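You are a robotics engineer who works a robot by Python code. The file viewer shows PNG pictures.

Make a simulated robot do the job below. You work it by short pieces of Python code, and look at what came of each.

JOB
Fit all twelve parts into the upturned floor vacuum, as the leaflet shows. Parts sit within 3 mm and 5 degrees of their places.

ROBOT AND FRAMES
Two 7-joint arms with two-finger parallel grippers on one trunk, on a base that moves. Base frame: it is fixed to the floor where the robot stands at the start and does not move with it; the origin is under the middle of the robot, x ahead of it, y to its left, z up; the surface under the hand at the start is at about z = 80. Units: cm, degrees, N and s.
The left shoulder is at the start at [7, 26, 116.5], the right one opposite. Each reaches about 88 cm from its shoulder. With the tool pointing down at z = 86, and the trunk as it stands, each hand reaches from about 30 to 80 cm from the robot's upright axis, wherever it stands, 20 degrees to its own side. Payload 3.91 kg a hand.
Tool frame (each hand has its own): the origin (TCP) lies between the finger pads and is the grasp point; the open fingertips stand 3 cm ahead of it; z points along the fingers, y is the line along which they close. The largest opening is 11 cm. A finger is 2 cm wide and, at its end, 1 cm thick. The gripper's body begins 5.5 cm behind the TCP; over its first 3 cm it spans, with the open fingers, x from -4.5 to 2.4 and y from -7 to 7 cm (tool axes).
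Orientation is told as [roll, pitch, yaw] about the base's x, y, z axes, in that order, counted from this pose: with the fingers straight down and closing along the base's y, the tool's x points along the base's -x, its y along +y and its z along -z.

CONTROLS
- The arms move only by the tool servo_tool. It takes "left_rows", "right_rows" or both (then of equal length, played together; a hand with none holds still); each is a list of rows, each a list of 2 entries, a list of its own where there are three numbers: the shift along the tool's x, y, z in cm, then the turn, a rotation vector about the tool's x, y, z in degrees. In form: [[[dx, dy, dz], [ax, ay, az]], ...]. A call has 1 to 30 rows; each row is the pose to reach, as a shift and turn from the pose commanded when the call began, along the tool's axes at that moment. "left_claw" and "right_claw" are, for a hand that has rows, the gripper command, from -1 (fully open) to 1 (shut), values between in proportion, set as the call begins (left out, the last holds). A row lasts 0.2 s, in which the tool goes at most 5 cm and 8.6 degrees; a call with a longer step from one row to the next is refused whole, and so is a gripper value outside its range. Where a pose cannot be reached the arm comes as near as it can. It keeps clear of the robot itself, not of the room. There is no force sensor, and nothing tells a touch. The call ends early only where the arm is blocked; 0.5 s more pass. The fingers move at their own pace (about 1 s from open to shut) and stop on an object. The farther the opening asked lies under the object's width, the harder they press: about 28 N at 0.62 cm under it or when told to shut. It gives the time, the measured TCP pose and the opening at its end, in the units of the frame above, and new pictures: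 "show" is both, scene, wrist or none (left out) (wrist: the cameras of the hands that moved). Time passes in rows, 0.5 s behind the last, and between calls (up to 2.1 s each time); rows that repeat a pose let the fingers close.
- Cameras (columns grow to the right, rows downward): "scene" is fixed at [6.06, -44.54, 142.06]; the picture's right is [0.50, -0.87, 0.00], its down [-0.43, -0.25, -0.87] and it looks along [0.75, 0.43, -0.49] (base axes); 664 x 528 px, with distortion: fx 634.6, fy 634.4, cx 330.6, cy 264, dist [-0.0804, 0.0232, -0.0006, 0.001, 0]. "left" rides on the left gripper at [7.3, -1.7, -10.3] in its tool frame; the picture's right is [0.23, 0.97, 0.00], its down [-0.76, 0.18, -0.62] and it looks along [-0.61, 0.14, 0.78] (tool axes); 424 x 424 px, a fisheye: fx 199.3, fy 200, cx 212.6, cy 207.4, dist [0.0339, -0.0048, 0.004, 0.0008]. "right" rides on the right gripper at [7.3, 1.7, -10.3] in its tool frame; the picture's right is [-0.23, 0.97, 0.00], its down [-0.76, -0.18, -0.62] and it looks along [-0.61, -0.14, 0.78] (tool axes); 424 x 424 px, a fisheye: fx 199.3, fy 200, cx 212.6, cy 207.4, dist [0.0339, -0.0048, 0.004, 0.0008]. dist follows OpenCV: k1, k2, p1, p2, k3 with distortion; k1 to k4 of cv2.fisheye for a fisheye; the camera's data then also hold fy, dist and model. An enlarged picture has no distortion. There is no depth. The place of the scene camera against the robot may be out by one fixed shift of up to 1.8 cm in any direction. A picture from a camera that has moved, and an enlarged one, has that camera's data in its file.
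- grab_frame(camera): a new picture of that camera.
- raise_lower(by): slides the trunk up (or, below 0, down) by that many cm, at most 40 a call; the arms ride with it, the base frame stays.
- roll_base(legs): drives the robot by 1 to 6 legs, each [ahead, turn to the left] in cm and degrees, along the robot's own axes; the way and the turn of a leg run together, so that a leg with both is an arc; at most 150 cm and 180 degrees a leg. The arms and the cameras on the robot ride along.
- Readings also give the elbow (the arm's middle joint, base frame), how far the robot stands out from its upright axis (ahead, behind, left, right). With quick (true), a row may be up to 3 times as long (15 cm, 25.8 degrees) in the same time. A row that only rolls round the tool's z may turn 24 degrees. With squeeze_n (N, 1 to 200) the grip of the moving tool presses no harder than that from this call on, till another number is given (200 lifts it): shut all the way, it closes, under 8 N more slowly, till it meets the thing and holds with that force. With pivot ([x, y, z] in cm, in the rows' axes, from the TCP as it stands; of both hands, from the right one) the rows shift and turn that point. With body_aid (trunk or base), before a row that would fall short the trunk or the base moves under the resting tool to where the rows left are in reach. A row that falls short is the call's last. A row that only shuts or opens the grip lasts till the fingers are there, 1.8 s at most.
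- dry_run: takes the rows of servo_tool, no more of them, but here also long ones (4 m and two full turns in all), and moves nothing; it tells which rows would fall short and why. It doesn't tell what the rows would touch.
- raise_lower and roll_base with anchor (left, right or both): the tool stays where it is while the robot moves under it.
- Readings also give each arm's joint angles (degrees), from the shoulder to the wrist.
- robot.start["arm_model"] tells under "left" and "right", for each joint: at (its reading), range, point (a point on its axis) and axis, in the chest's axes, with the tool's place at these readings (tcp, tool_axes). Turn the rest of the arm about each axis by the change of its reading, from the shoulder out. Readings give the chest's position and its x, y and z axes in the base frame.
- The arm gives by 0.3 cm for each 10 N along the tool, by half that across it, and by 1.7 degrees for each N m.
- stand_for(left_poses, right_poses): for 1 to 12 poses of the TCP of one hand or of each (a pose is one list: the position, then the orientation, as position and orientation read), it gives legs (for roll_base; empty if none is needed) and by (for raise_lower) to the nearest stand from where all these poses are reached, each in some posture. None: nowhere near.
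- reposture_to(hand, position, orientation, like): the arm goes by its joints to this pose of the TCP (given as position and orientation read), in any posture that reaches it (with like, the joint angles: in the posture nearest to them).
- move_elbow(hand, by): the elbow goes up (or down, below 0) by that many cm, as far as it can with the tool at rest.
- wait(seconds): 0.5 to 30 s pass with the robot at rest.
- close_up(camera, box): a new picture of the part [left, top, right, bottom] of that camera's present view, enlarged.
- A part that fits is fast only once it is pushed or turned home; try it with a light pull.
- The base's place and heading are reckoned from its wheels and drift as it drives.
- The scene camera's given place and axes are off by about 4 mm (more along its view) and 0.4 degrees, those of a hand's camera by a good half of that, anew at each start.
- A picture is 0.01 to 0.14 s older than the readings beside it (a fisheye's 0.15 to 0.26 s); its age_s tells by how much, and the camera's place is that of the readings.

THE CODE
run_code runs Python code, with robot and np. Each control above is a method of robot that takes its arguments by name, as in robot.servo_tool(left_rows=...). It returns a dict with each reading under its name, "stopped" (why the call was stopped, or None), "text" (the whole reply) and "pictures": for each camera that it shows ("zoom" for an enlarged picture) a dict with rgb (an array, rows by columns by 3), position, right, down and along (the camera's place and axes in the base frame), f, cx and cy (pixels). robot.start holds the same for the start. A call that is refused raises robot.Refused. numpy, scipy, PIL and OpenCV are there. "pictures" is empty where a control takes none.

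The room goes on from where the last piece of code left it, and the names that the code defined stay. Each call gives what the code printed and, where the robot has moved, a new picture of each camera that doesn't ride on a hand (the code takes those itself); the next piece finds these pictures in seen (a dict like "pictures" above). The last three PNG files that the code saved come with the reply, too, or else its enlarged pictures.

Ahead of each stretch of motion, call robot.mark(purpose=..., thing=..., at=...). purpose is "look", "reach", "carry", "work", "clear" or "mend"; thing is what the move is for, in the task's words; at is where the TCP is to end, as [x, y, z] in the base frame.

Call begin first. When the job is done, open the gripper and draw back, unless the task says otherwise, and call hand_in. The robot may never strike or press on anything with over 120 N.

Request:
begin()

```text
The code runs in /workdir/runs/start0.
time_s: 0.0
left_position: [50.89, 37.73, 110.03]
left_orientation: [0.0, 0.1, -0.1]
left_grip_width: 11.02
left_joint angles: [134.7, 41.9, -124.9, 98.1, -83.6, 31.0, 137.8]
left_elbow: [29.6, 49.21, 136.34]
right_position: [45.03, -7.92, 125.22]
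right_orientation: [0.0, 0.0, 0.0]
right_grip_width: 11.02
right_joint angles: [161.8, 0.7, -138.1, 95.5, -34.7, 67.5, -172.3]
right_elbow: [21.15, -24.22, 151.45]
trunk travel left (down, up): [-67.5, 26.5]
robot x, y, heading: [0.0, 0.21, -0.1]
stands out: [56.3, 28.4, 57.7, 33.0]
chest position: [0.01, 0.02, 116.4]
chest axes: [[1.0, 0.0, -0.0002], [0.0, 1.0, -0.0002], [0.0002, 0.0002, 1.0]]
at 0 s; pictures: scene
```

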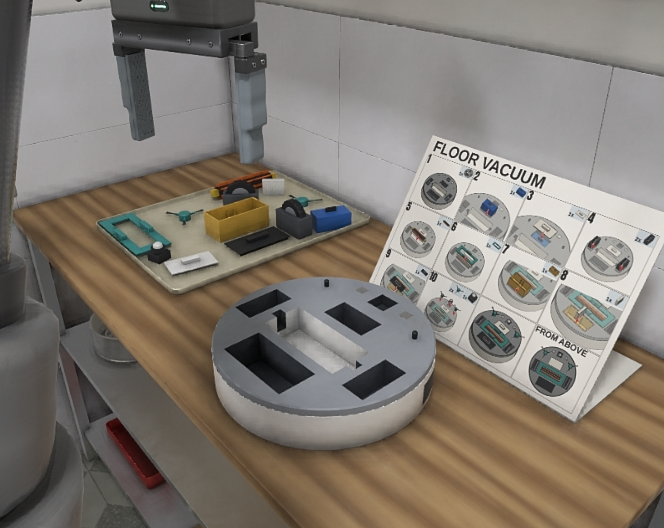

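```python
print(robot.start.keys())
print(robot.start['text'])
from PIL import Image
def sv(p,name,scale=1):
    im=Image.fromarray(p['rgb'])
    if scale!=1: im=im.resize((int(im.width*scale),int(im.height*scale)),Image.LANCZOS)
    im.save(name)
z=robot.close_up(camera='scene',box=[370,125,664,425]); print(z['text']); p=z['pictures']['zoom']; print(p['rgb'].shape,{k:v for k,v in p.items() if k!='rgb'}); sv(p,'a.png')
z=robot.close_up(camera='scene',box=[85,150,380,305]); sv(z['pictures']['zoom'],'b.png')
z=robot.close_up(camera='scene',box=[200,260,450,460]); sv(z['pictures']['zoom'],'c.png')
print(robot.start['arm_model'])
```

```text
dict_keys(['stopped', 'text', 'time_s', 'left_position', 'left_orientation', 'left_grip_width', 'left_joint angles', 'left_elbow', 'right_position', 'right_orientation', 'right_grip_width', 'right_joint angles', 'right_elbow', 'trunk travel left (down, up)', 'robot x, y, heading', 'stands out', 'chest position', 'chest axes', 'pictures', 'arm_model'])
time_s: 0.0
left_position: [50.89, 37.73, 110.03]
left_orientation: [0.0, 0.1, -0.1]
left_grip_width: 11.02
left_joint angles: [134.7, 41.9, -124.9, 98.1, -83.6, 31.0, 137.8]
left_elbow: [29.6, 49.21, 136.34]
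right_position: [45.03, -7.92, 125.22]
right_orientation: [0.0, 0.0, 0.0]
right_grip_width: 11.02
right_joint angles: [161.8, 0.7, -138.1, 95.5, -34.7, 67.5, -172.3]
right_elbow: [21.15, -24.22, 151.45]
trunk travel left (down, up): [-67.5, 26.5]
robot x, y, heading: [0.0, 0.21, -0.1]
stands out: [56.3, 28.4, 57.7, 33.0]
chest position: [0.01, 0.02, 116.4]
chest axes: [[1.0, 0.0, -0.0002], [0.0, 1.0, -0.0002], [0.0002, 0.0002, 1.0]]
1.70 times; it has an f, cx and cy of its own
(524, 664, 3) {'position': array([  6.06, -44.54, 142.06]), 'right': array([ 0.4982, -0.8671,  0.    ]), 'down': array([-0.4266, -0.2451, -0.8706]), 'along': array([ 0.7549,  0.4337, -0.492 ]), 'f': 1080.3, 'cx': 69.0, 'cy': 242.0, 'age_s': 0.052}
{'left': {'at': [134.67, 41.95, -124.87, 98.13, -83.65, 30.97, 137.84], 'range': [[-66.0, 170.0], [-23.0, 147.0], [-147.0, 147.0], [2.0, 144.0], [-84.0, 84.0], [-115.0, 115.0], [-172.0, 172.0]], 'point': [[6.98, 18.76, 0.01], [6.98, 26.0, 0.01], [12.99, 33.58, 5.95], [29.45, 49.4, 19.74], [47.88, 34.97, 19.13], [50.84, 37.65, 12.49], [50.84, 37.65, 6.99]], 'axis': [[0.0, -1.0, -0.0002], [-0.7031, -0.0001, 0.7111], [-0.5289, -0.6684, -0.523], [0.3051, 0.4254, -0.8521], [-0.6355, -0.5754, -0.5148], [-0.6711, 0.7413, -0.0001], [-0.0002, -0.0001, 1.0]], 'slides': [False, False, False, False, False, False, False], 'tcp': [50.84, 37.65, -6.51], 'tool_axes': [[-1.0, 0.0001, -0.0002], [0.0001, 1.0, 0.0001], [0.0002, 0.0001, -1.0]]}, 'right': {'at': [161.82, 0.74, -138.12, 95.53, -34.67, 67.48, -172.31], 'range': [[-66.0, 170.0], [-23.0, 147.0], [-147.0, 147.0], [2.0, 144.0], [-84.0, 84.0], [-115.0, 115.0], [-172.0, 172.0]], 'point': [[6.98, -18.8, 0.01], [6.98, -26.03, 0.0], [10.52, -26.18, 10.79], [20.99, -24.46, 35.26], [37.87, -8.85, 30.83], [44.97, -7.89, 27.87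], [44.97, -7.89, 22.37]], 'axis': [[0.0, -1.0, -0.0002], [0.9501, 0.0, -0.3119], [0.3119, -0.0131, 0.95], [-0.6312, 0.7445, 0.2175], [0.3788, 0.0512, 0.9241], [-0.1341, 0.991, 0.0], [0.0008, 0.0001, -1.0]], 'slides': [False, False, False, False, False, False, False], 'tcp': [44.98, -7.89, 8.87], 'tool_axes': [[-1.0, -0.0003, -0.0008], [-0.0003, 1.0, 0.0001], [0.0008, 0.0001, -1.0]]}}
at 0 s; pictures: a.png, b.png, c.png
```

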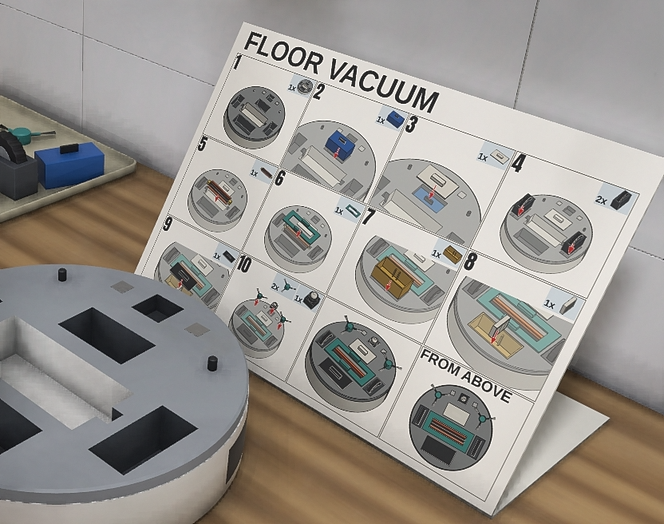

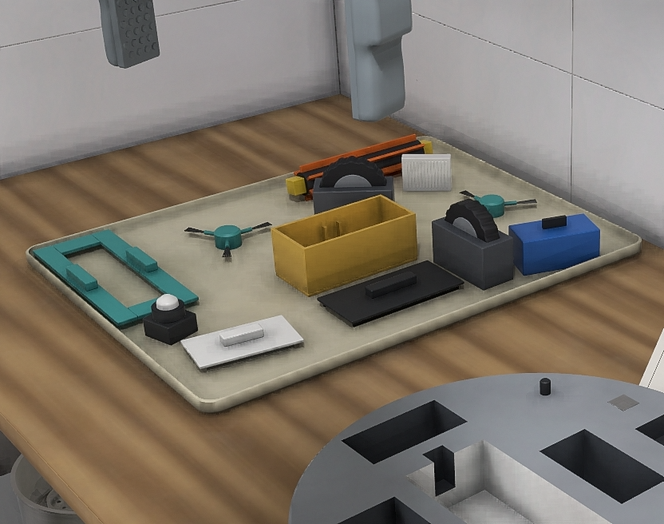

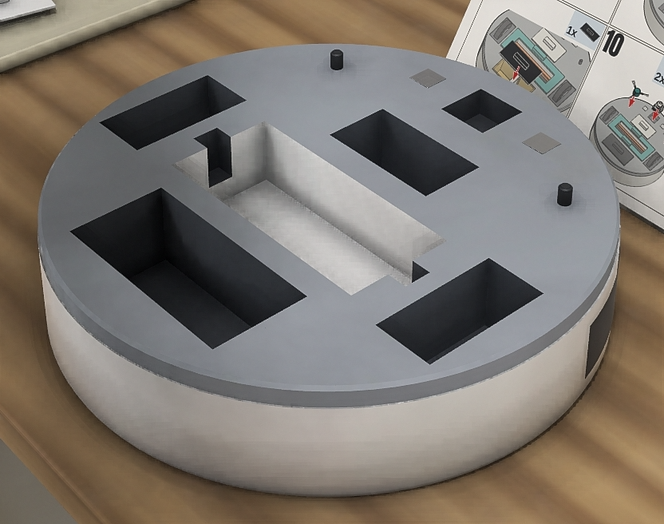

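```python
def zoom(box,name,cam='scene'):
    z=robot.close_up(camera=cam,box=box); p=z['pictures']['zoom']; sv(p,name); return p
zoom([410,140,520,230],'a.png')
zoom([495,170,605,270],'b.png')
zoom([560,195,664,300],'c.png')
```

```text
at 0 s; pictures: a.png, b.png, c.png
```

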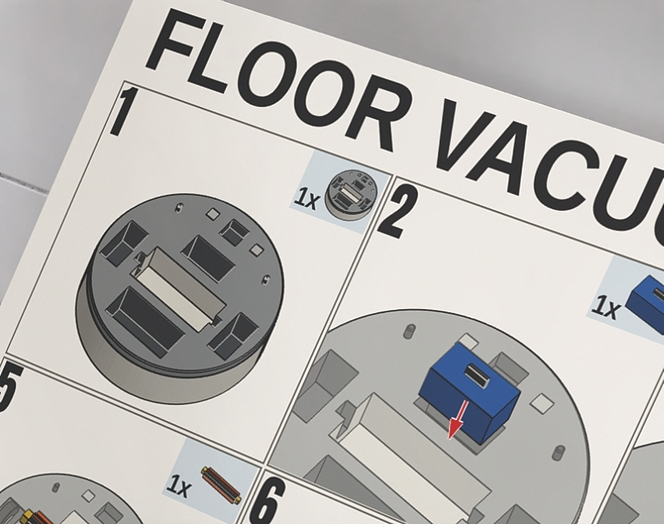

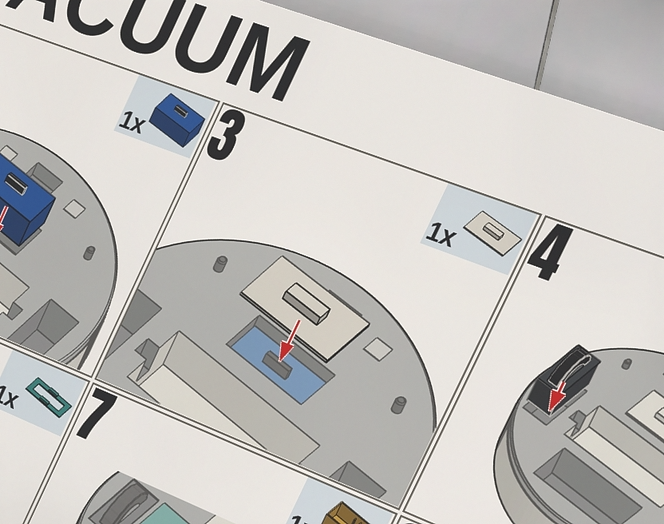

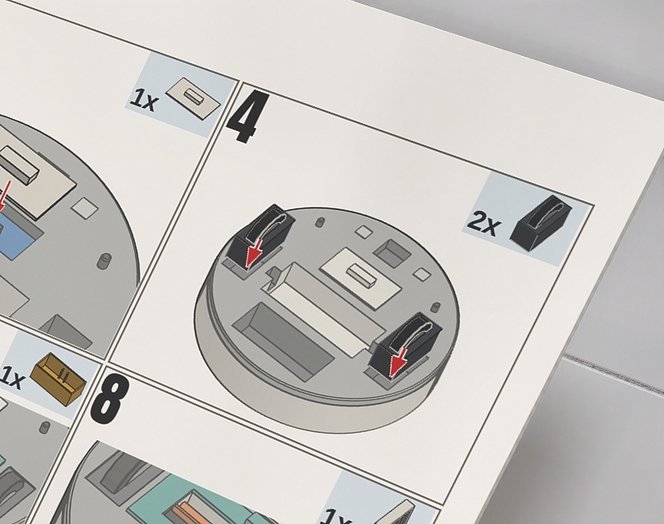

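```python
zoom([395,205,505,295],'a.png')
zoom([485,235,585,315],'b.png')
zoom([540,260,640,350],'c.png')
```

```text
at 0 s; pictures: a.png, b.png, c.png
```

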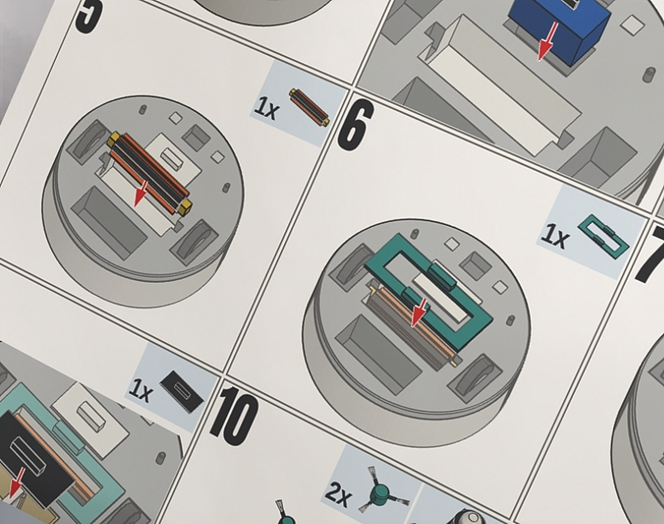

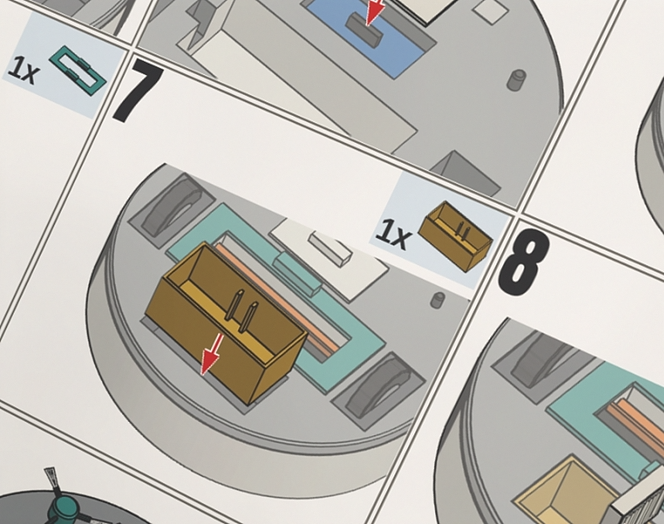

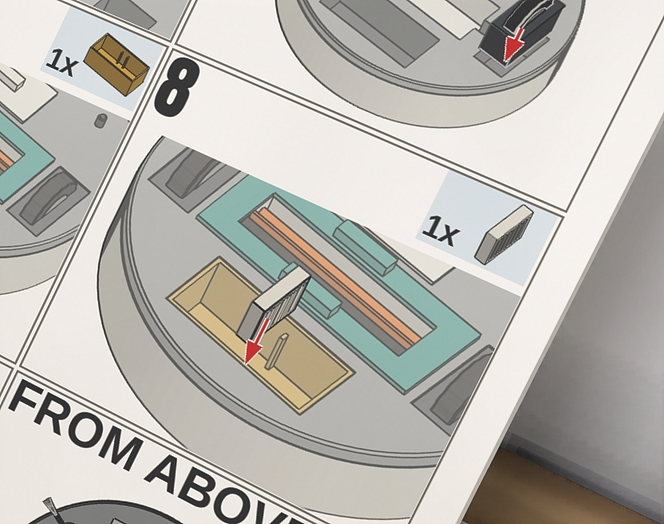

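```python
zoom([375,250,485,340],'a.png')
zoom([450,295,550,380],'b.png')
zoom([505,320,615,415],'c.png')
```

```text
at 0 s; pictures: a.png, b.png, c.png
```

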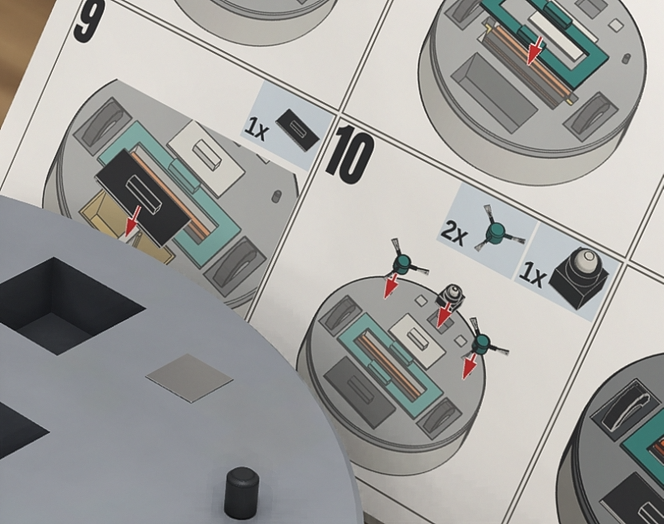

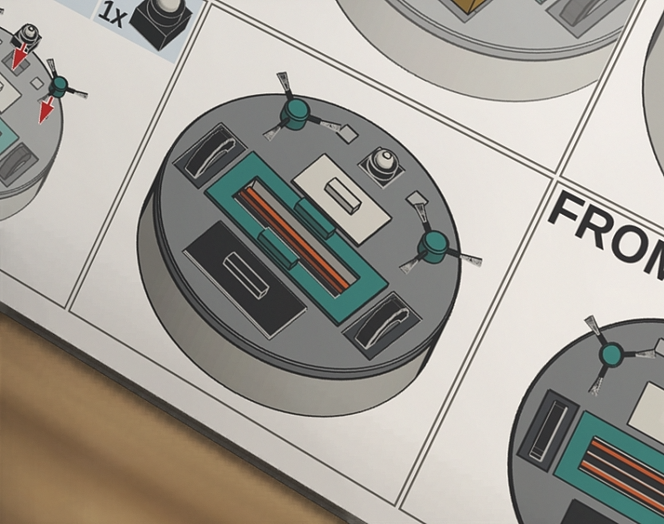

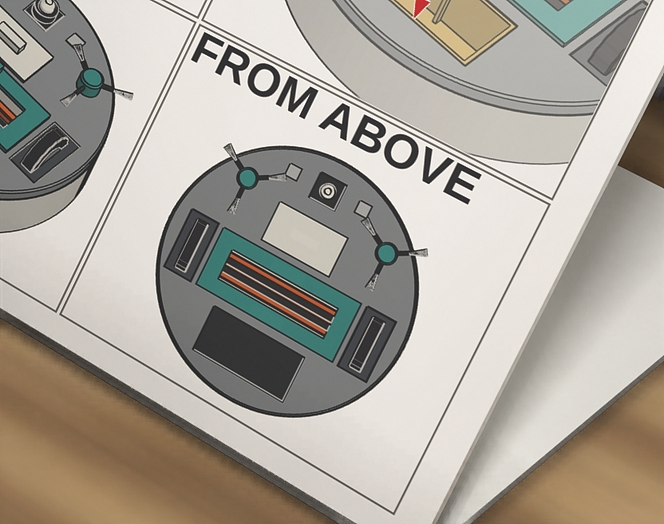

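```python
L0=robot.grab_frame(camera='left'); R0=robot.grab_frame(camera='right'); S0=robot.grab_frame(camera='scene')
print(L0['text'])
L0=L0['pictures']['left'];R0=R0['pictures']['right'];S0=S0['pictures']['scene']
for p in (L0,R0,S0): print({k:v for k,v in p.items() if k!='rgb'})
sv(L0,'a.png',2); sv(R0,'b.png',2)
```

```text
taken
{'position': array([ 43.47,  36.  , 120.28]), 'right': array([-2.265e-01,  9.740e-01,  2.000e-04]), 'down': array([0.7615, 0.177 , 0.6235]), 'along': array([ 0.6073,  0.1414, -0.7818]), 'f': 199.3, 'cx': 212.6, 'cy': 207.4, 'fy': 200.0, 'dist': array([ 0.0339, -0.0048,  0.004 ,  0.0008]), 'model': 'fisheye', 'age_s': 0.233}
{'position': array([ 37.67,  -6.06, 135.57]), 'right': array([2.300e-01, 9.732e-01, 8.000e-04]), 'down': array([ 0.7614, -0.1806,  0.6227]), 'along': array([ 0.6062, -0.1427, -0.7825]), 'f': 199.3, 'cx': 212.6, 'cy': 207.4, 'fy': 200.0, 'dist': array([ 0.0339, -0.0048,  0.004 ,  0.0008]), 'model': 'fisheye', 'age_s': 0.224}
{'position': array([  6.06, -44.54, 142.06]), 'right': array([ 0.4982, -0.8671,  0.    ]), 'down': array([-0.4266, -0.2451, -0.8706]), 'along': array([ 0.7549,  0.4337, -0.492 ]), 'f': 634.6, 'cx': 330.6, 'cy': 264.0, 'fy': 634.4, 'dist': array([-0.0804,  0.0232, -0.0006,  0.001 ,  0.    ]), 'model': 'radial', 'age_s': 0.052}
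at 0 s; pictures: a.png, b.png
```

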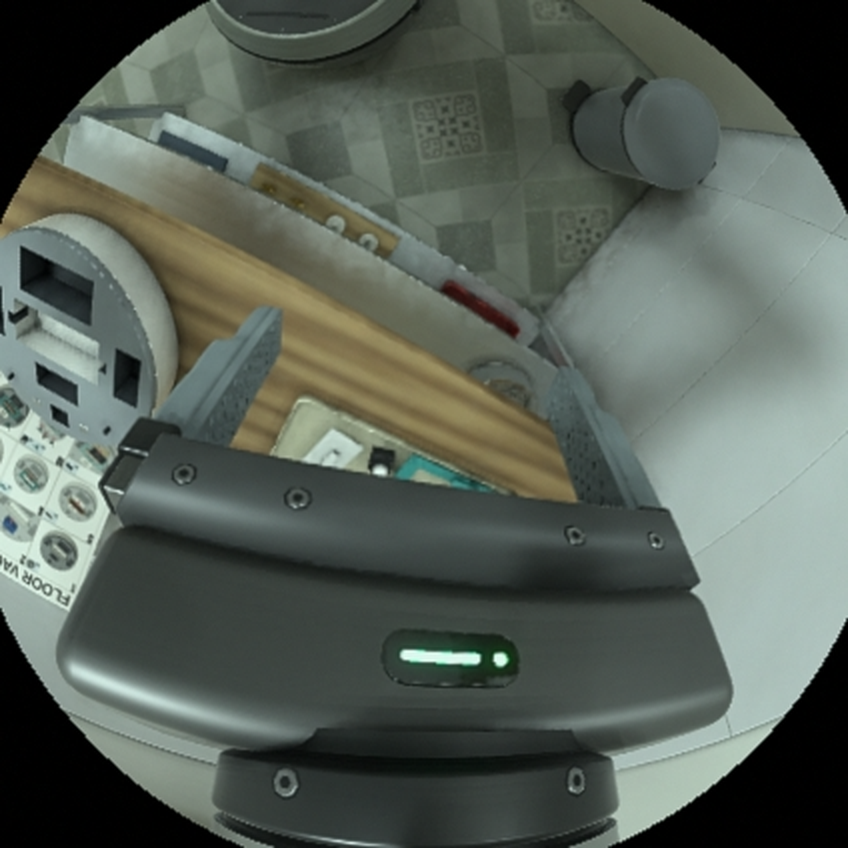

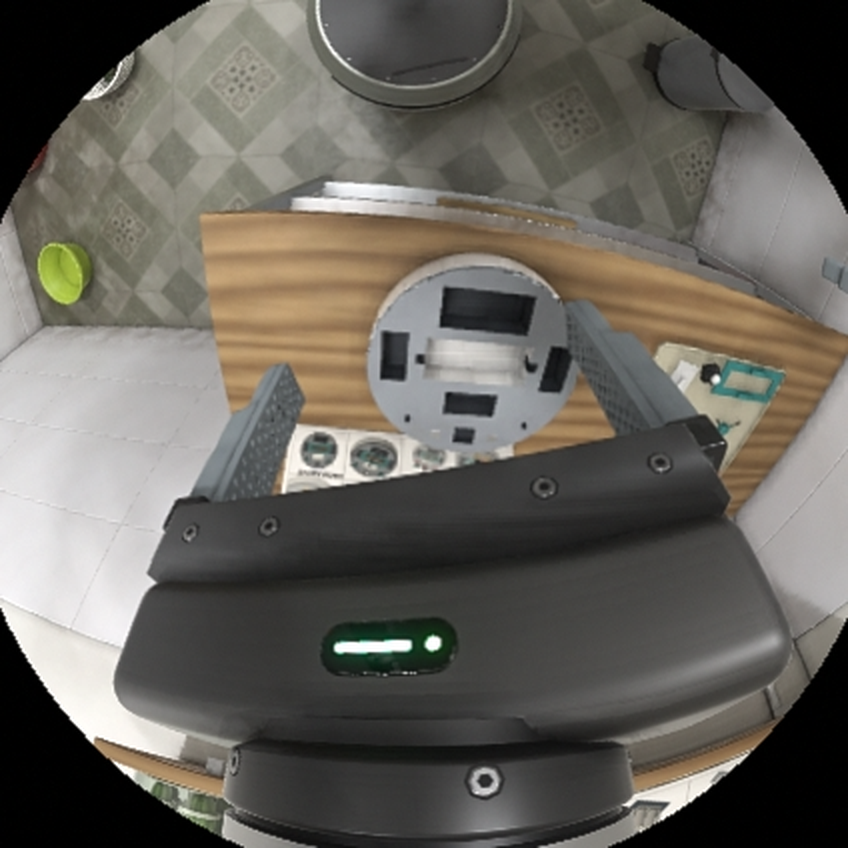

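```python
import cv2, pickle
from scipy.spatial.transform import Rotation as Rot
from scipy.optimize import least_squares
from PIL import ImageDraw
np.set_printoptions(precision=2,suppress=True,linewidth=160)
def camR(p):
    M=np.array([p['right'],p['down'],p['along']],float)
    U,_,Vt=np.linalg.svd(M); return U@Vt
def proj(p,X):
    X=np.asarray(X,float); sh=X.shape[:-1]; X=X.reshape(-1,3)
    c=(X-p['position'])@camR(p).T
    f=p['f']; fy=p.get('fy',f); m=p.get('model')
    if m=='fisheye':
        r=np.hypot(c[:,0],c[:,1])+1e-12; th=np.arctan2(r,c[:,2]); k=p['dist']
        td=th*(1+k[0]*th**2+k[1]*th**4+k[2]*th**6+k[3]*th**8)
        x=c[:,0]/r*td; y=c[:,1]/r*td
    else:
        x=c[:,0]/c[:,2]; y=c[:,1]/c[:,2]
        if m=='radial':
            k1,k2,p1,p2,k3=p['dist']; r2=x*x+y*y; g=1+k1*r2+k2*r2**2+k3*r2**3
            x,y=x*g+2*p1*x*y+p2*(r2+2*x*x), y*g+p1*(r2+2*y*y)+2*p2*x*y
    return np.stack([f*x+p['cx'],fy*y+p['cy']],-1).reshape(sh+(2,))
def ray(p,uv):
    u,v=uv; f=p['f']; fy=p.get('fy',f); m=p.get('model')
    x=(u-p['cx'])/f; y=(v-p['cy'])/fy
    if m=='fisheye':
        td=np.hypot(x,y)+1e-12; th=td;k=p['dist']
        for _ in range(30): th=td/(1+k[0]*th**2+k[1]*th**4+k[2]*th**6+k[3]*th**8)
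        d=np.array([x/td*np.sin(th),y/td*np.sin(th),np.cos(th)])
    else:
        if m=='radial':
            x,y=cv2.undistortPoints(np.array([[[x,y]]],float),np.eye(3),np.array(p['dist'],float))[0,0]
        d=np.array([x,y,1.])
    d=camR(p).T@d; return d/np.linalg.norm(d)
def onz(p,uv,z):
    d=ray(p,uv); o=np.array(p['position'],float); return o+d*(z-o[2])/d[2]
def tri(*obs):
    A=np.zeros((3,3));b=np.zeros(3)
    for p,uv in obs:
        d=ray(p,uv);M=np.eye(3)-np.outer(d,d);A+=M;b+=M@p['position']
    X=np.linalg.solve(A,b)
    e=[np.linalg.norm(np.cross(X-p['position'],ray(p,uv))) for p,uv in obs]
    return X,np.array(e)
Rz1=zoom([175,120,300,235],'a.png','right'); print({k:v for k,v in Rz1.items() if k!='rgb'},Rz1['rgb'].shape)
Lz1=zoom([0,100,110,240],'b.png','left'); print({k:v for k,v in Lz1.items() if k!='rgb'},Lz1['rgb'].shape)
Rz2=zoom([315,160,405,245],'c.png','right')
```

```text
{'position': array([ 37.67,  -6.06, 135.57]), 'right': array([0.23, 0.97, 0.  ]), 'down': array([ 0.76, -0.18,  0.62]), 'along': array([ 0.61, -0.14, -0.78]), 'f': 606.7, 'cx': 122.6, 'cy': 317.3, 'age_s': 0.224} (424, 424, 3)
{'position': array([ 43.47,  36.  , 120.28]), 'right': array([-0.23,  0.97,  0.  ]), 'down': array([0.76, 0.18, 0.62]), 'along': array([ 0.61,  0.14, -0.78]), 'f': 176.5, 'cx': 378.4, 'cy': 378.4, 'age_s': 0.233} (424, 424, 3)
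at 0 s; pictures: a.png, b.png, c.png
```

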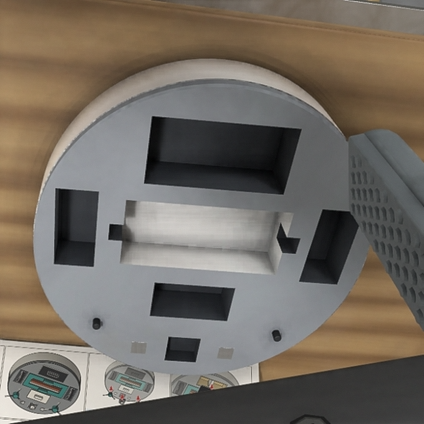

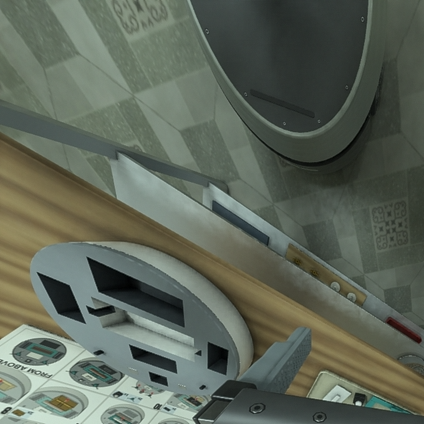

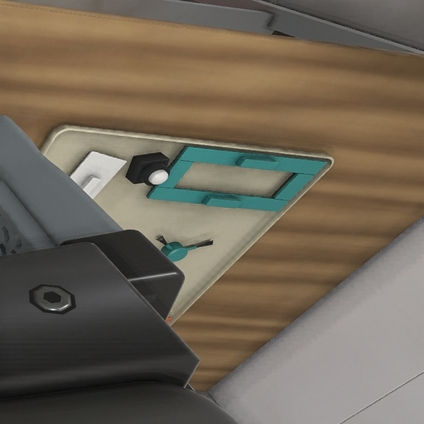

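```python
Sv=zoom([200,260,450,460],'c.png')
# corners in Sv (same as before) and Rz1
pairs={
'bin_near_left':((71,232),(301,128)),   # near (small x), +y
'bin_far_left':((161,188),(285,194)),
'bin_far_right':((307,296),(145,183)),
'bin_near_right':((213,349),(152,116)),
'bat_near_left':((331,134),(235,288)),
'bat_far_left':((384,109),(227,321)),
'bat_far_right':((479,167),(150,316)),
'bat_near_right':((425,196),(154,283)),
'whR_near_left':((376,323),(99,191)),
'whR_near_right':((429,364),(55,188)),
'whR_far_right':((543,293),(54,264)),
'whR_far_left':((489,258),(94,267)),
}
for k,(a,b) in pairs.items():
    X,e=tri((Sv,a),(Rz1,b)); print(k,X,e)
```

```text
bin_near_left [58.87  3.16 89.09] [0.51 0.51]
bin_far_left [64.63  1.56 88.81] [0.61 0.61]
bin_far_right [61.2  -9.88 88.27] [0.65 0.65]
bin_near_right [55.51 -8.08 88.43] [0.54 0.54]
bat_near_left [73.91 -3.76 88.56] [0.78 0.78]
bat_far_left [78.06 -5.01 88.3 ] [0.8 0.8]
bat_far_right [ 75.8  -12.45  88.05] [0.77 0.77]
bat_near_right [ 71.65 -11.19  88.28] [0.69 0.69]
whR_near_left [ 61.08 -13.91  88.23] [0.7 0.7]
whR_near_right [ 59.97 -17.51  88.06] [0.64 0.64]
whR_far_right [ 67.67 -20.04  87.85] [0.74 0.74]
whR_far_left [ 68.83 -16.43  87.91] [0.74 0.74]
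at 0 s; pictures: c.png
```

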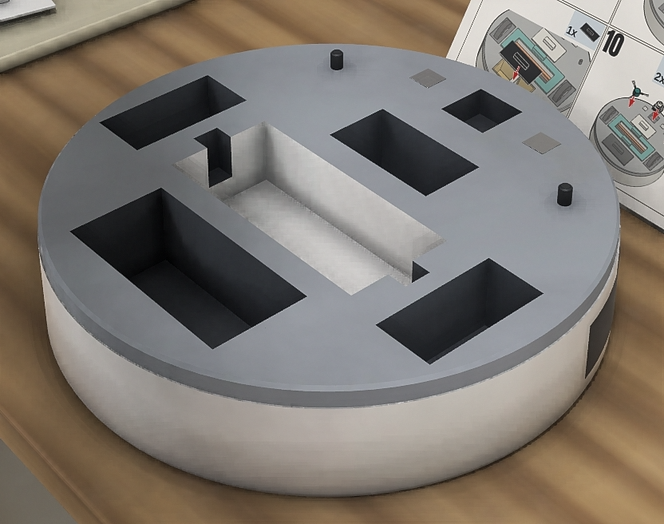

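```python
def tiles(cam,box,n=(2,2),ov=4):
    out=[]
    l,t,r,b=box
    xs=np.linspace(l,r,n[0]+1); ys=np.linspace(t,b,n[1]+1)
    W,H=(664,528) if cam=='scene' else (424,424)
    for i in range(n[0]):
        for j in range(n[1]):
            bb=[max(0,int(xs[i]-ov)),max(0,int(ys[j]-ov)),min(W,int(xs[i+1]+ov)),min(H,int(ys[j+1]+ov))]
            out.append(robot.close_up(camera=cam,box=bb)['pictures']['zoom'])
    return out
def ortho(ps,xr,yr,z,s=20,grid=True,gs=None):
    # top view: up = +x, left = +y
    if isinstance(ps,dict): ps=[ps]
    H=int((xr[1]-xr[0])*s); W=int((yr[1]-yr[0])*s)
    xs=xr[1]-(np.arange(H)+.5)/s; ys=yr[1]-(np.arange(W)+.5)/s
    X=np.stack([xs[:,None]+0*ys[None],ys[None]+0*xs[:,None],np.full((H,W),float(z))],-1)
    out=np.zeros((H,W,3),np.uint8); best=np.zeros((H,W))
    for p in ps:
        uv=proj(p,X).astype(np.float32); h,w=p['rgb'].shape[:2]
        front=((X-p['position'])@np.array(p['along']))>0
        m=np.minimum(np.minimum(uv[...,0],w-1-uv[...,0]),np.minimum(uv[...,1],h-1-uv[...,1]))
        sc=np.where((m>0)&front,p['f']*(1+np.minimum(m,20)/200),0)
        im=cv2.remap(p['rgb'],uv[...,0],uv[...,1],cv2.INTER_CUBIC)
        k=sc>best; out[k]=im[k]; best[k]=sc[k]
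    im=Image.fromarray(out)
    if grid:
        d=ImageDraw.Draw(im); gs=gs or (5 if xr[1]-xr[0]>25 else 1)
        for x in np.arange(np.ceil(xr[0]/gs)*gs,xr[1],gs):
            v=(xr[1]-x)*s-.5; d.line([(0,v),(8,v)],fill=(255,255,0)); d.text((10,v-5),f'{x:g}',fill=(255,255,0))
            for y in np.arange(np.ceil(yr[0]/gs)*gs,yr[1],gs):
                u=(yr[1]-y)*s-.5; d.line([(u-2,v),(u+2,v)],fill=(255,0,255)); d.line([(u,v-2),(u,v+2)],fill=(255,0,255))
        for y in np.arange(np.ceil(yr[0]/gs)*gs,yr[1],gs):
            u=(yr[1]-y)*s-.5; d.line([(u,0),(u,8)],fill=(255,255,0)); d.text((u-6,10),f'{y:g}',fill=(255,255,0))
    return im
ortho([S0,Sv],(30,125),(-60,90),80,s=7,gs=10).save('a.png')
ortho([R0,Rz1,Rz2],(30,125),(-60,90),80,s=7,gs=10).save('b.png')
ortho([L0,Lz1],(30,125),(-60,90),80,s=7,gs=10).save('c.png')
```

```text
at 0 s; pictures: a.png, b.png, c.png
```

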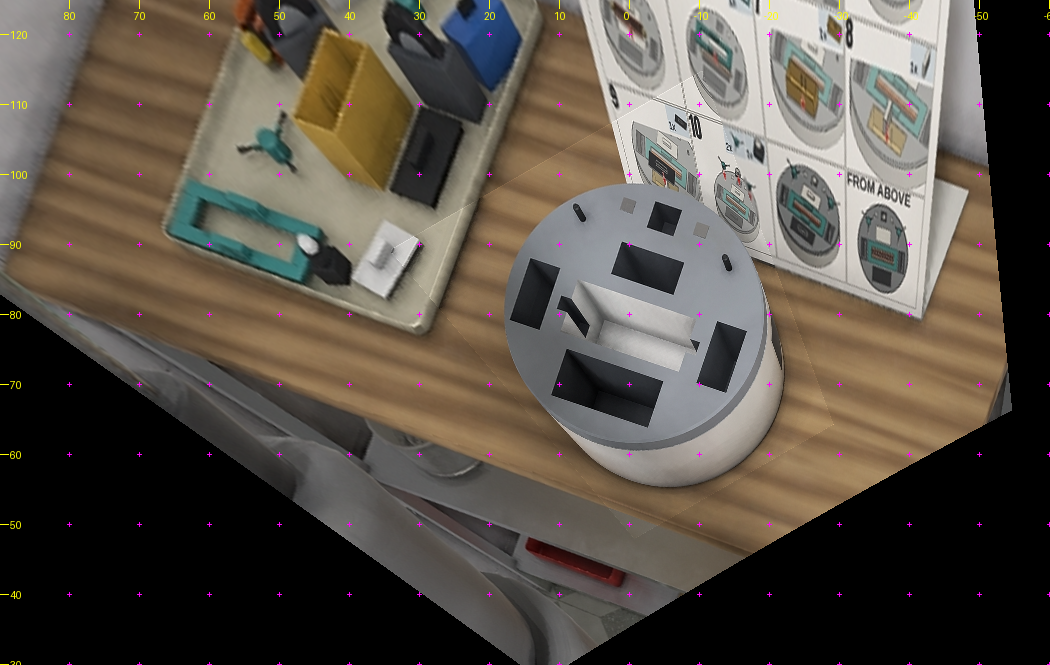

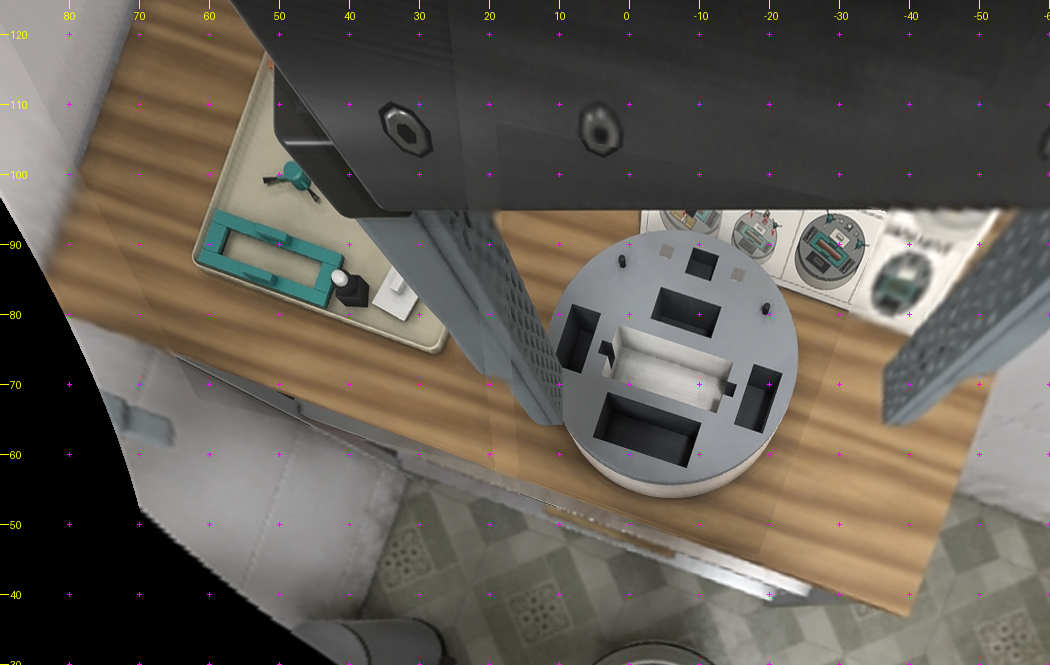

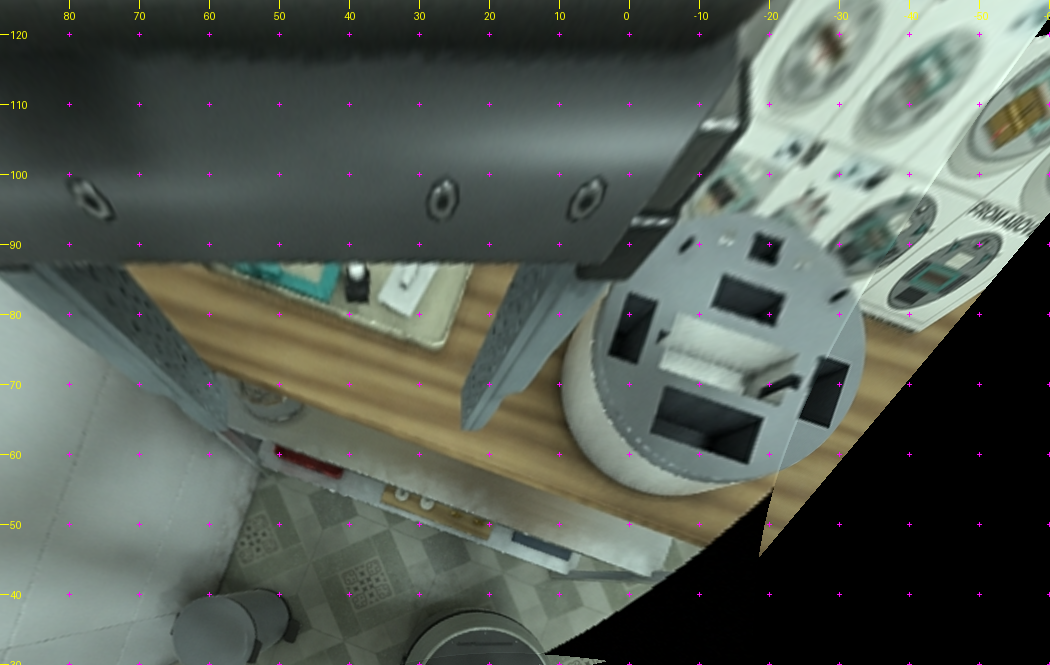

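```python
St1=zoom([90,195,230,300],'a.png')
St2=zoom([195,160,305,245],'b.png')
St3=zoom([265,175,375,260],'c.png')
```

```text
at 0 s; pictures: a.png, b.png, c.png
```

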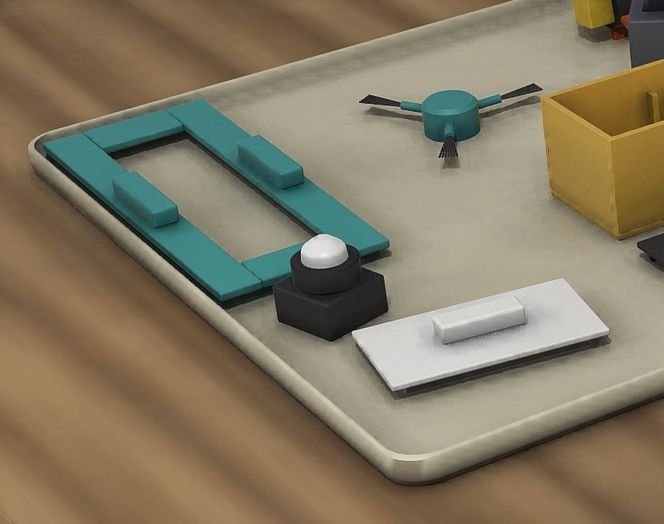

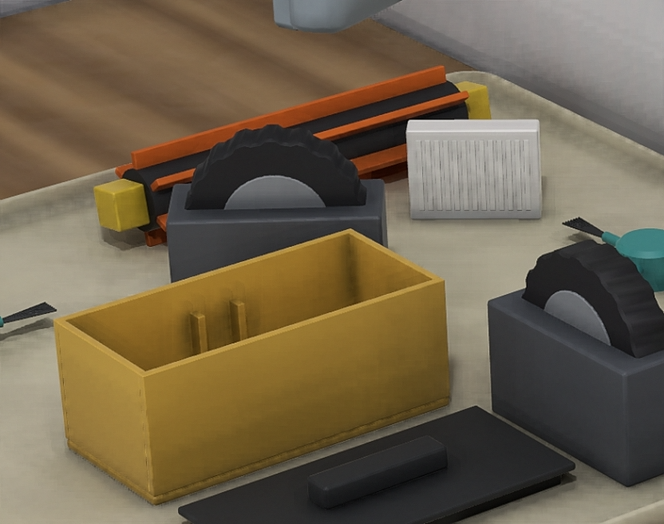

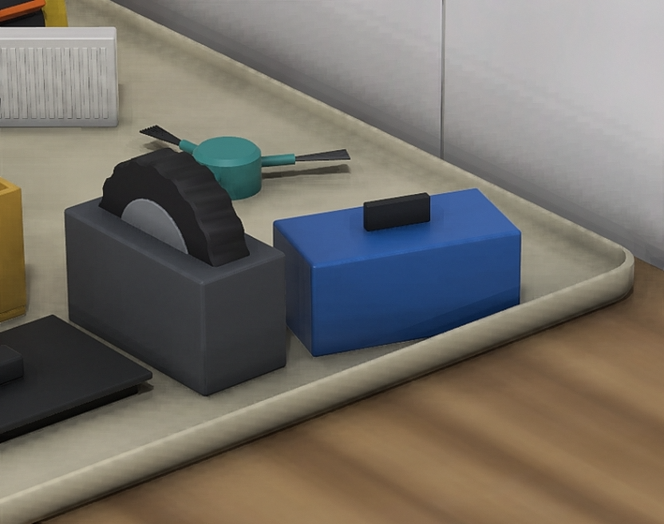

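```python
Lz2=zoom([0,115,75,190],'a.png','left');sv(Lz2,'a.png',2)
Lz3=zoom([0,160,75,235],'b.png','left');sv(Lz3,'b.png',2)
Lz4=zoom([130,185,260,255],'c.png','left');sv(Lz4,'c.png',2)
```

```text
at 0 s; pictures: a.png, b.png, c.png
```

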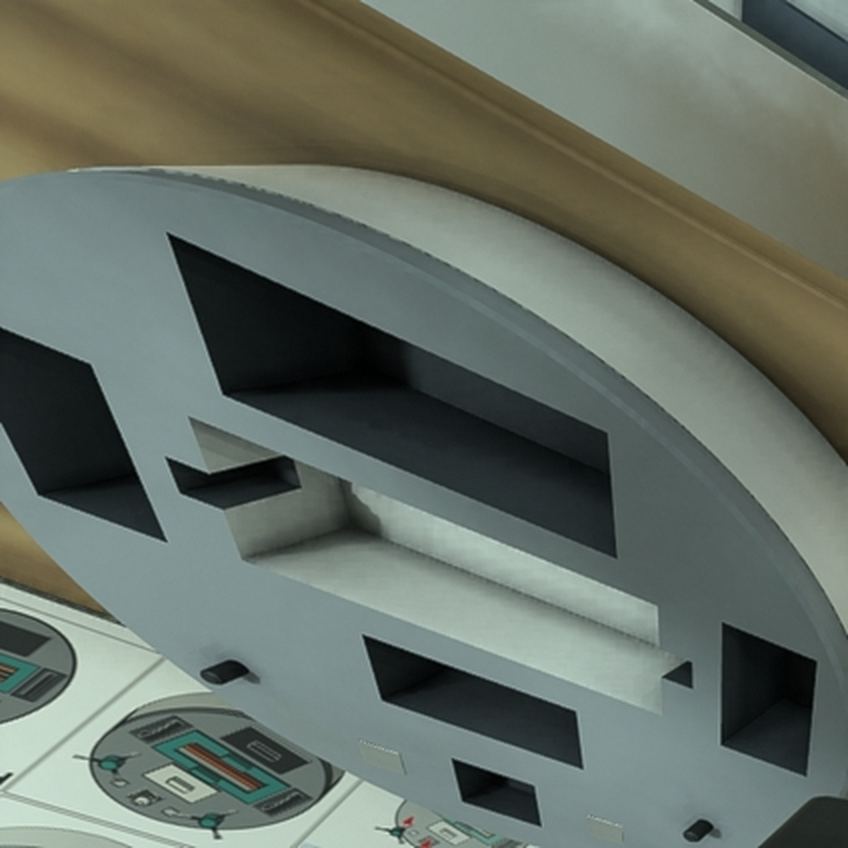

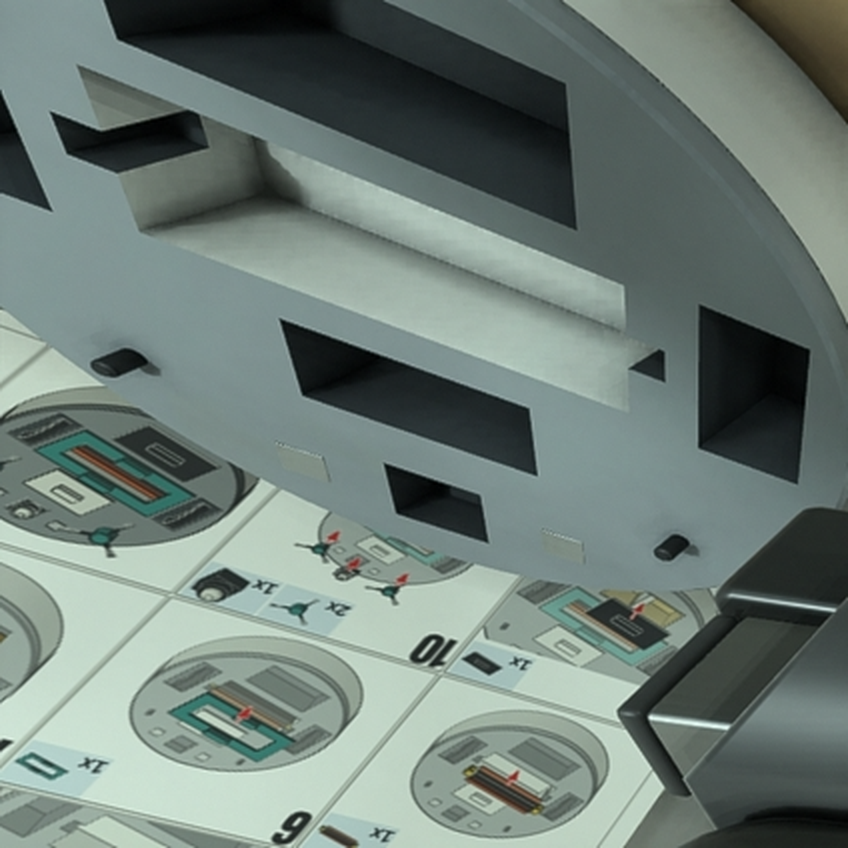

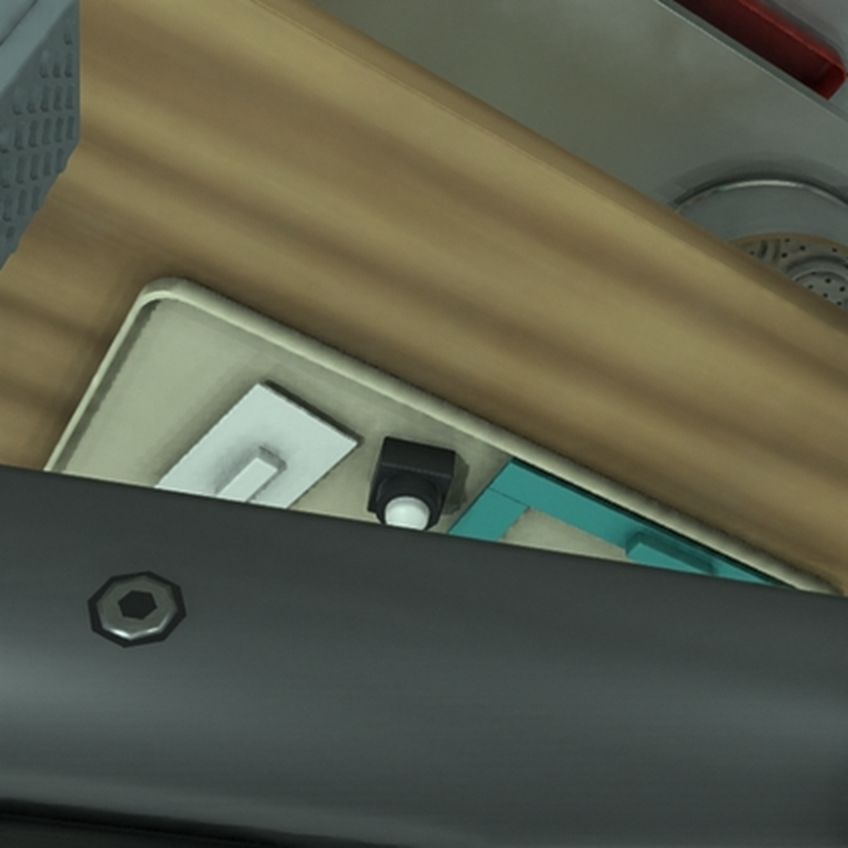

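```python
h=lambda u,v:((u-.5)/2,(v-.5)/2)
obs={k:[('S',Sv,a),('R',Rz1,b)] for k,(a,b) in pairs.items()}
obs['bin_near_left'].append(('L',Lz2,h(608,433)))
obs['bin_far_left'].append(('L',Lz2,h(617,558)))
obs['bin_far_right'].append(('L',Lz2,h(222,393)))
obs['bin_near_right'].append(('L',Lz2,h(166,232)))
obs['bat_near_left'].append(('L',Lz2,h(577,710)))
obs['bat_far_left'].append(('L',Lz2,h(583,768)))
obs['bat_far_right'].append(('L',Lz2,h(381,699)))
obs['bat_near_right'].append(('L',Lz2,h(362,634)))
obs['whR_near_left'].append(('L',Lz2,h(92,365)))
obs['whR_far_left'].append(('L',Lz2,h(166,542)))
obs['whR_far_right'].append(('L',Lz2,h(38,494)))
obs['whL_near_right']=[('S',Sv,(137,150)),('R',Rz1,(323,209)),('L',Lz2,h(722,623))]
obs['whL_far_right']=[('S',Sv,(246,100)),('R',Rz1,(299,281)),('L',Lz2,h(722,744))]
obs['whL_far_left']=[('S',Sv,(208,75)),('R',Rz1,(337,284)),('L',Lz2,h(807,776))]
obs['whL_near_left']=[('S',Sv,(100,123)),('L',Lz2,h(816,662))]
obs['cas_near_right']=[('S',Sv,(481,132)),('R',Rz1,(167,336)),('L',Lz2,h(452,758))]
obs['cas_near_left']=[('S',Sv,(442,109)),('R',Rz1,(200,338)),('L',Lz2,h(536,792))]
obs['cas_far_left']=[('S',Sv,(481,89)),('R',Rz1,(196,362)),('L',Lz2,h(542,826))]
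obs['cas_far_right']=[('S',Sv,(521,111)),('R',Rz1,(164,360)),('L',Lz2,h(461,795))]
top=list(obs)
obs['cov_a']=[('S',St1,(393,389)),('R',Rz2,(92,150)),('L',Lz4,h(261,384))]
obs['cov_b']=[('S',St1,(352,332)),('R',Rz2,(126,159)),('L',Lz4,h(358,441))]
obs['gd_a']=[('S',St1,(222,301)),('R',Rz2,(186,145)),('L',Lz4,h(513,460))]
obs['gd_b']=[('S',St1,(43,145)),('R',Rz2,(327,162))]
obs['gd_c']=[('S',St1,(199,99)),('R',Rz2,(282,212))]
obs['gd_d']=[('S',St1,(389,241)),('R',Rz2,(147,197))]
def corr(p,c):
    q=dict(p); R=Rot.from_rotvec(np.radians(c[3:6])).as_matrix()
    q['position']=np.array(p['position'])+c[:3]
    for k in('right','down','along'): q[k]=R@np.array(p[k])
    return q
names=list(obs); ci={'S':0,'R':1,'L':2}
X0=np.array([tri(*[(p,uv) for _,p,uv in obs[k]])[0] for k in names])
def res(v):
    C=v[:18].reshape(3,6); X=v[19:].reshape(-1,3); r=[]
    for k,x in zip(names,X):
        for c,p,uv in obs[k]: r+=list((proj(corr(p,C[ci[c]]),x)-uv)/0.8)
        if k in top: r.append((x[2]-v[18])/0.01)
    r+=list(C[0]/[1,1,1,.3,.3,.3])+list(C[1]/[.17,.17,.17,.2,.2,.2])+list(C[2]/[.17,.17,.17,.2,.2,.2])
    return np.array(r)
s=least_squares(res,np.r_[np.zeros(18),88,X0.ravel()])
C0=s.x[:18].reshape(3,6); print(C0,s.x[18],np.sqrt(np.mean(s.fun**2)))
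P0=dict(zip(names,s.x[19:].reshape(-1,3)))
for k in names: print(k,P0[k])
```

```text
[[ 0.21  1.05 -1.48 -0.25  0.07  0.03]
 [ 0.08 -0.06  0.08  0.17 -0.2  -0.07]
 [-0.09  0.03 -0.04 -0.16 -0.02 -0.02]] 87.12723646894088 0.6122636499553354
bin_near_left [59.7   3.99 87.13]
bin_far_left [65.35  2.18 87.13]
bin_far_right [61.45 -9.6  87.13]
bin_near_right [55.82 -7.73 87.13]
bat_near_left [74.62 -3.26 87.13]
bat_far_left [78.55 -4.61 87.13]
bat_far_right [ 76.   -12.16  87.13]
bat_near_right [ 72.05 -10.82  87.13]
whR_near_left [ 61.38 -13.62  87.13]
whR_near_right [ 60.1  -17.25  87.13]
whR_far_right [ 67.69 -19.78  87.13]
whR_far_left [ 68.89 -16.19  87.13]
whL_near_right [67.67  5.48 87.13]
whL_far_right [75.21  2.97 87.13]
whL_far_left [76.44  6.56 87.13]
whL_near_left [68.86  9.03 87.13]
cas_near_right [ 79.2  -10.77  87.13]
cas_near_left [80.42 -7.57 87.12]
cas_far_left [83.5  -8.63 87.13]
cas_far_right [ 82.31 -11.86  87.13]
cov_a [78.86 31.85 81.  ]
cov_b [81.25 36.24 81.13]
gd_a [80.89 43.13 80.87]
gd_b [88.02 61.64 80.58]
gd_c [96.76 60.78 79.61]
gd_d [88.04 40.39 81.17]
at 0 s; pictures: none, as the robot has not moved
```

```python
cS=lambda p: corr(p,C0[0])
zt=80.3
def pp(name,p,uvs,z):
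    Xs=np.array([onz(cS(p),uv,z) for uv in uvs]); print(name,Xs[:,:2].round(1).tolist()); return Xs
def hgt(p,base,topuv,z=zt):
    B=onz(cS(p),base,z); q=cS(p); d=ray(q,topuv); o=q['position']
    t=np.dot(B[:2]-o[:2],d[:2])/np.dot(d[:2],d[:2]); return (o+t*d)[2]-z
print('bat h',hgt(St3,(314,356),(311,267)))
print('wheel h',hgt(St3,(207,395),(204,284)))
print('bin h',hgt(St2,(155,503),(146,374)))
print('filter h',hgt(St2,(410,218),(408,130)),hgt(St2,(542,218),(540,130)))
print('caster h',hgt(St1,(332,339),(331,308)))
pp('bat',St3,[(311,267),(521,232),(479,188),(274,221)],zt+hgt(St3,(314,356),(311,267)))
hw=hgt(St3,(207,395),(204,284))
pp('wheel1',St3,[(204,284),(287,254),(65,209)],zt+hw)
pp('wheel2',St2,[(167,222),(382,218),(384,180),(174,185)],zt+hw)
pp('bin',St2,[(146,374),(445,279),(349,230),(55,321)],zt+hgt(St2,(155,503),(146,374)))
pp('filter',St2,[(410,218),(542,218)],zt)
pp('roller',St2,[(120,205),(474,103)],zt+1.8)
pp('lid',St2,[(178,510),(477,407),(576,466)],zt+.8)
pp('brush1',St1,[(451,101)],zt+1.5)
pp('brush2',St3,[(227,152)],zt+1.5)
pp('cover',St1,[(393,389),(352,332),(564,279),(609,331)],81)
pp('tray',St1,[(400,470),(30,148)],81.2);pp('tray',St3,[(632,256)],81.2);pp('tray',St2,[(480,72)],81.2)
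ortho([cS(p) for p in (S0,St1,St2,St3)],(65,130),(0,75),81,s=13).save('a.png')
```

```text
bat h 3.4287461622112545
wheel h 4.203055762289651
bin h 4.853988835998024
filter h 3.7229099877595786 3.7273031638932395
caster h 1.4400203306086468
bat [[108.0, 18.2], [114.2, 13.3], [116.7, 16.4], [110.6, 21.3]]
wheel1 [[103.7, 19.8], [107.1, 18.6], [106.3, 27.2]]
wheel2 [[106.1, 41.3], [110.4, 34.7], [113.3, 36.7], [108.9, 43.2]]
bin [[94.5, 33.0], [105.9, 28.7], [107.7, 34.2], [96.3, 38.3]]
filter [[118.7, 39.6], [121.4, 35.1]]
roller [[110.7, 47.5], [126.4, 41.7]]
lid [[93.3, 31.0], [104.8, 26.8], [102.7, 21.3]]
brush1 [[99.3, 46.7]]
brush2 [[118.5, 28.3]]
cover [[78.8, 31.8], [81.5, 36.4], [89.4, 31.9], [86.8, 27.4]]
tray [[74.2, 27.2], [86.6, 60.8]]
tray [[119.2, 11.4]]
tray [[131.3, 44.8]]
at 0 s; pictures: a.png
```

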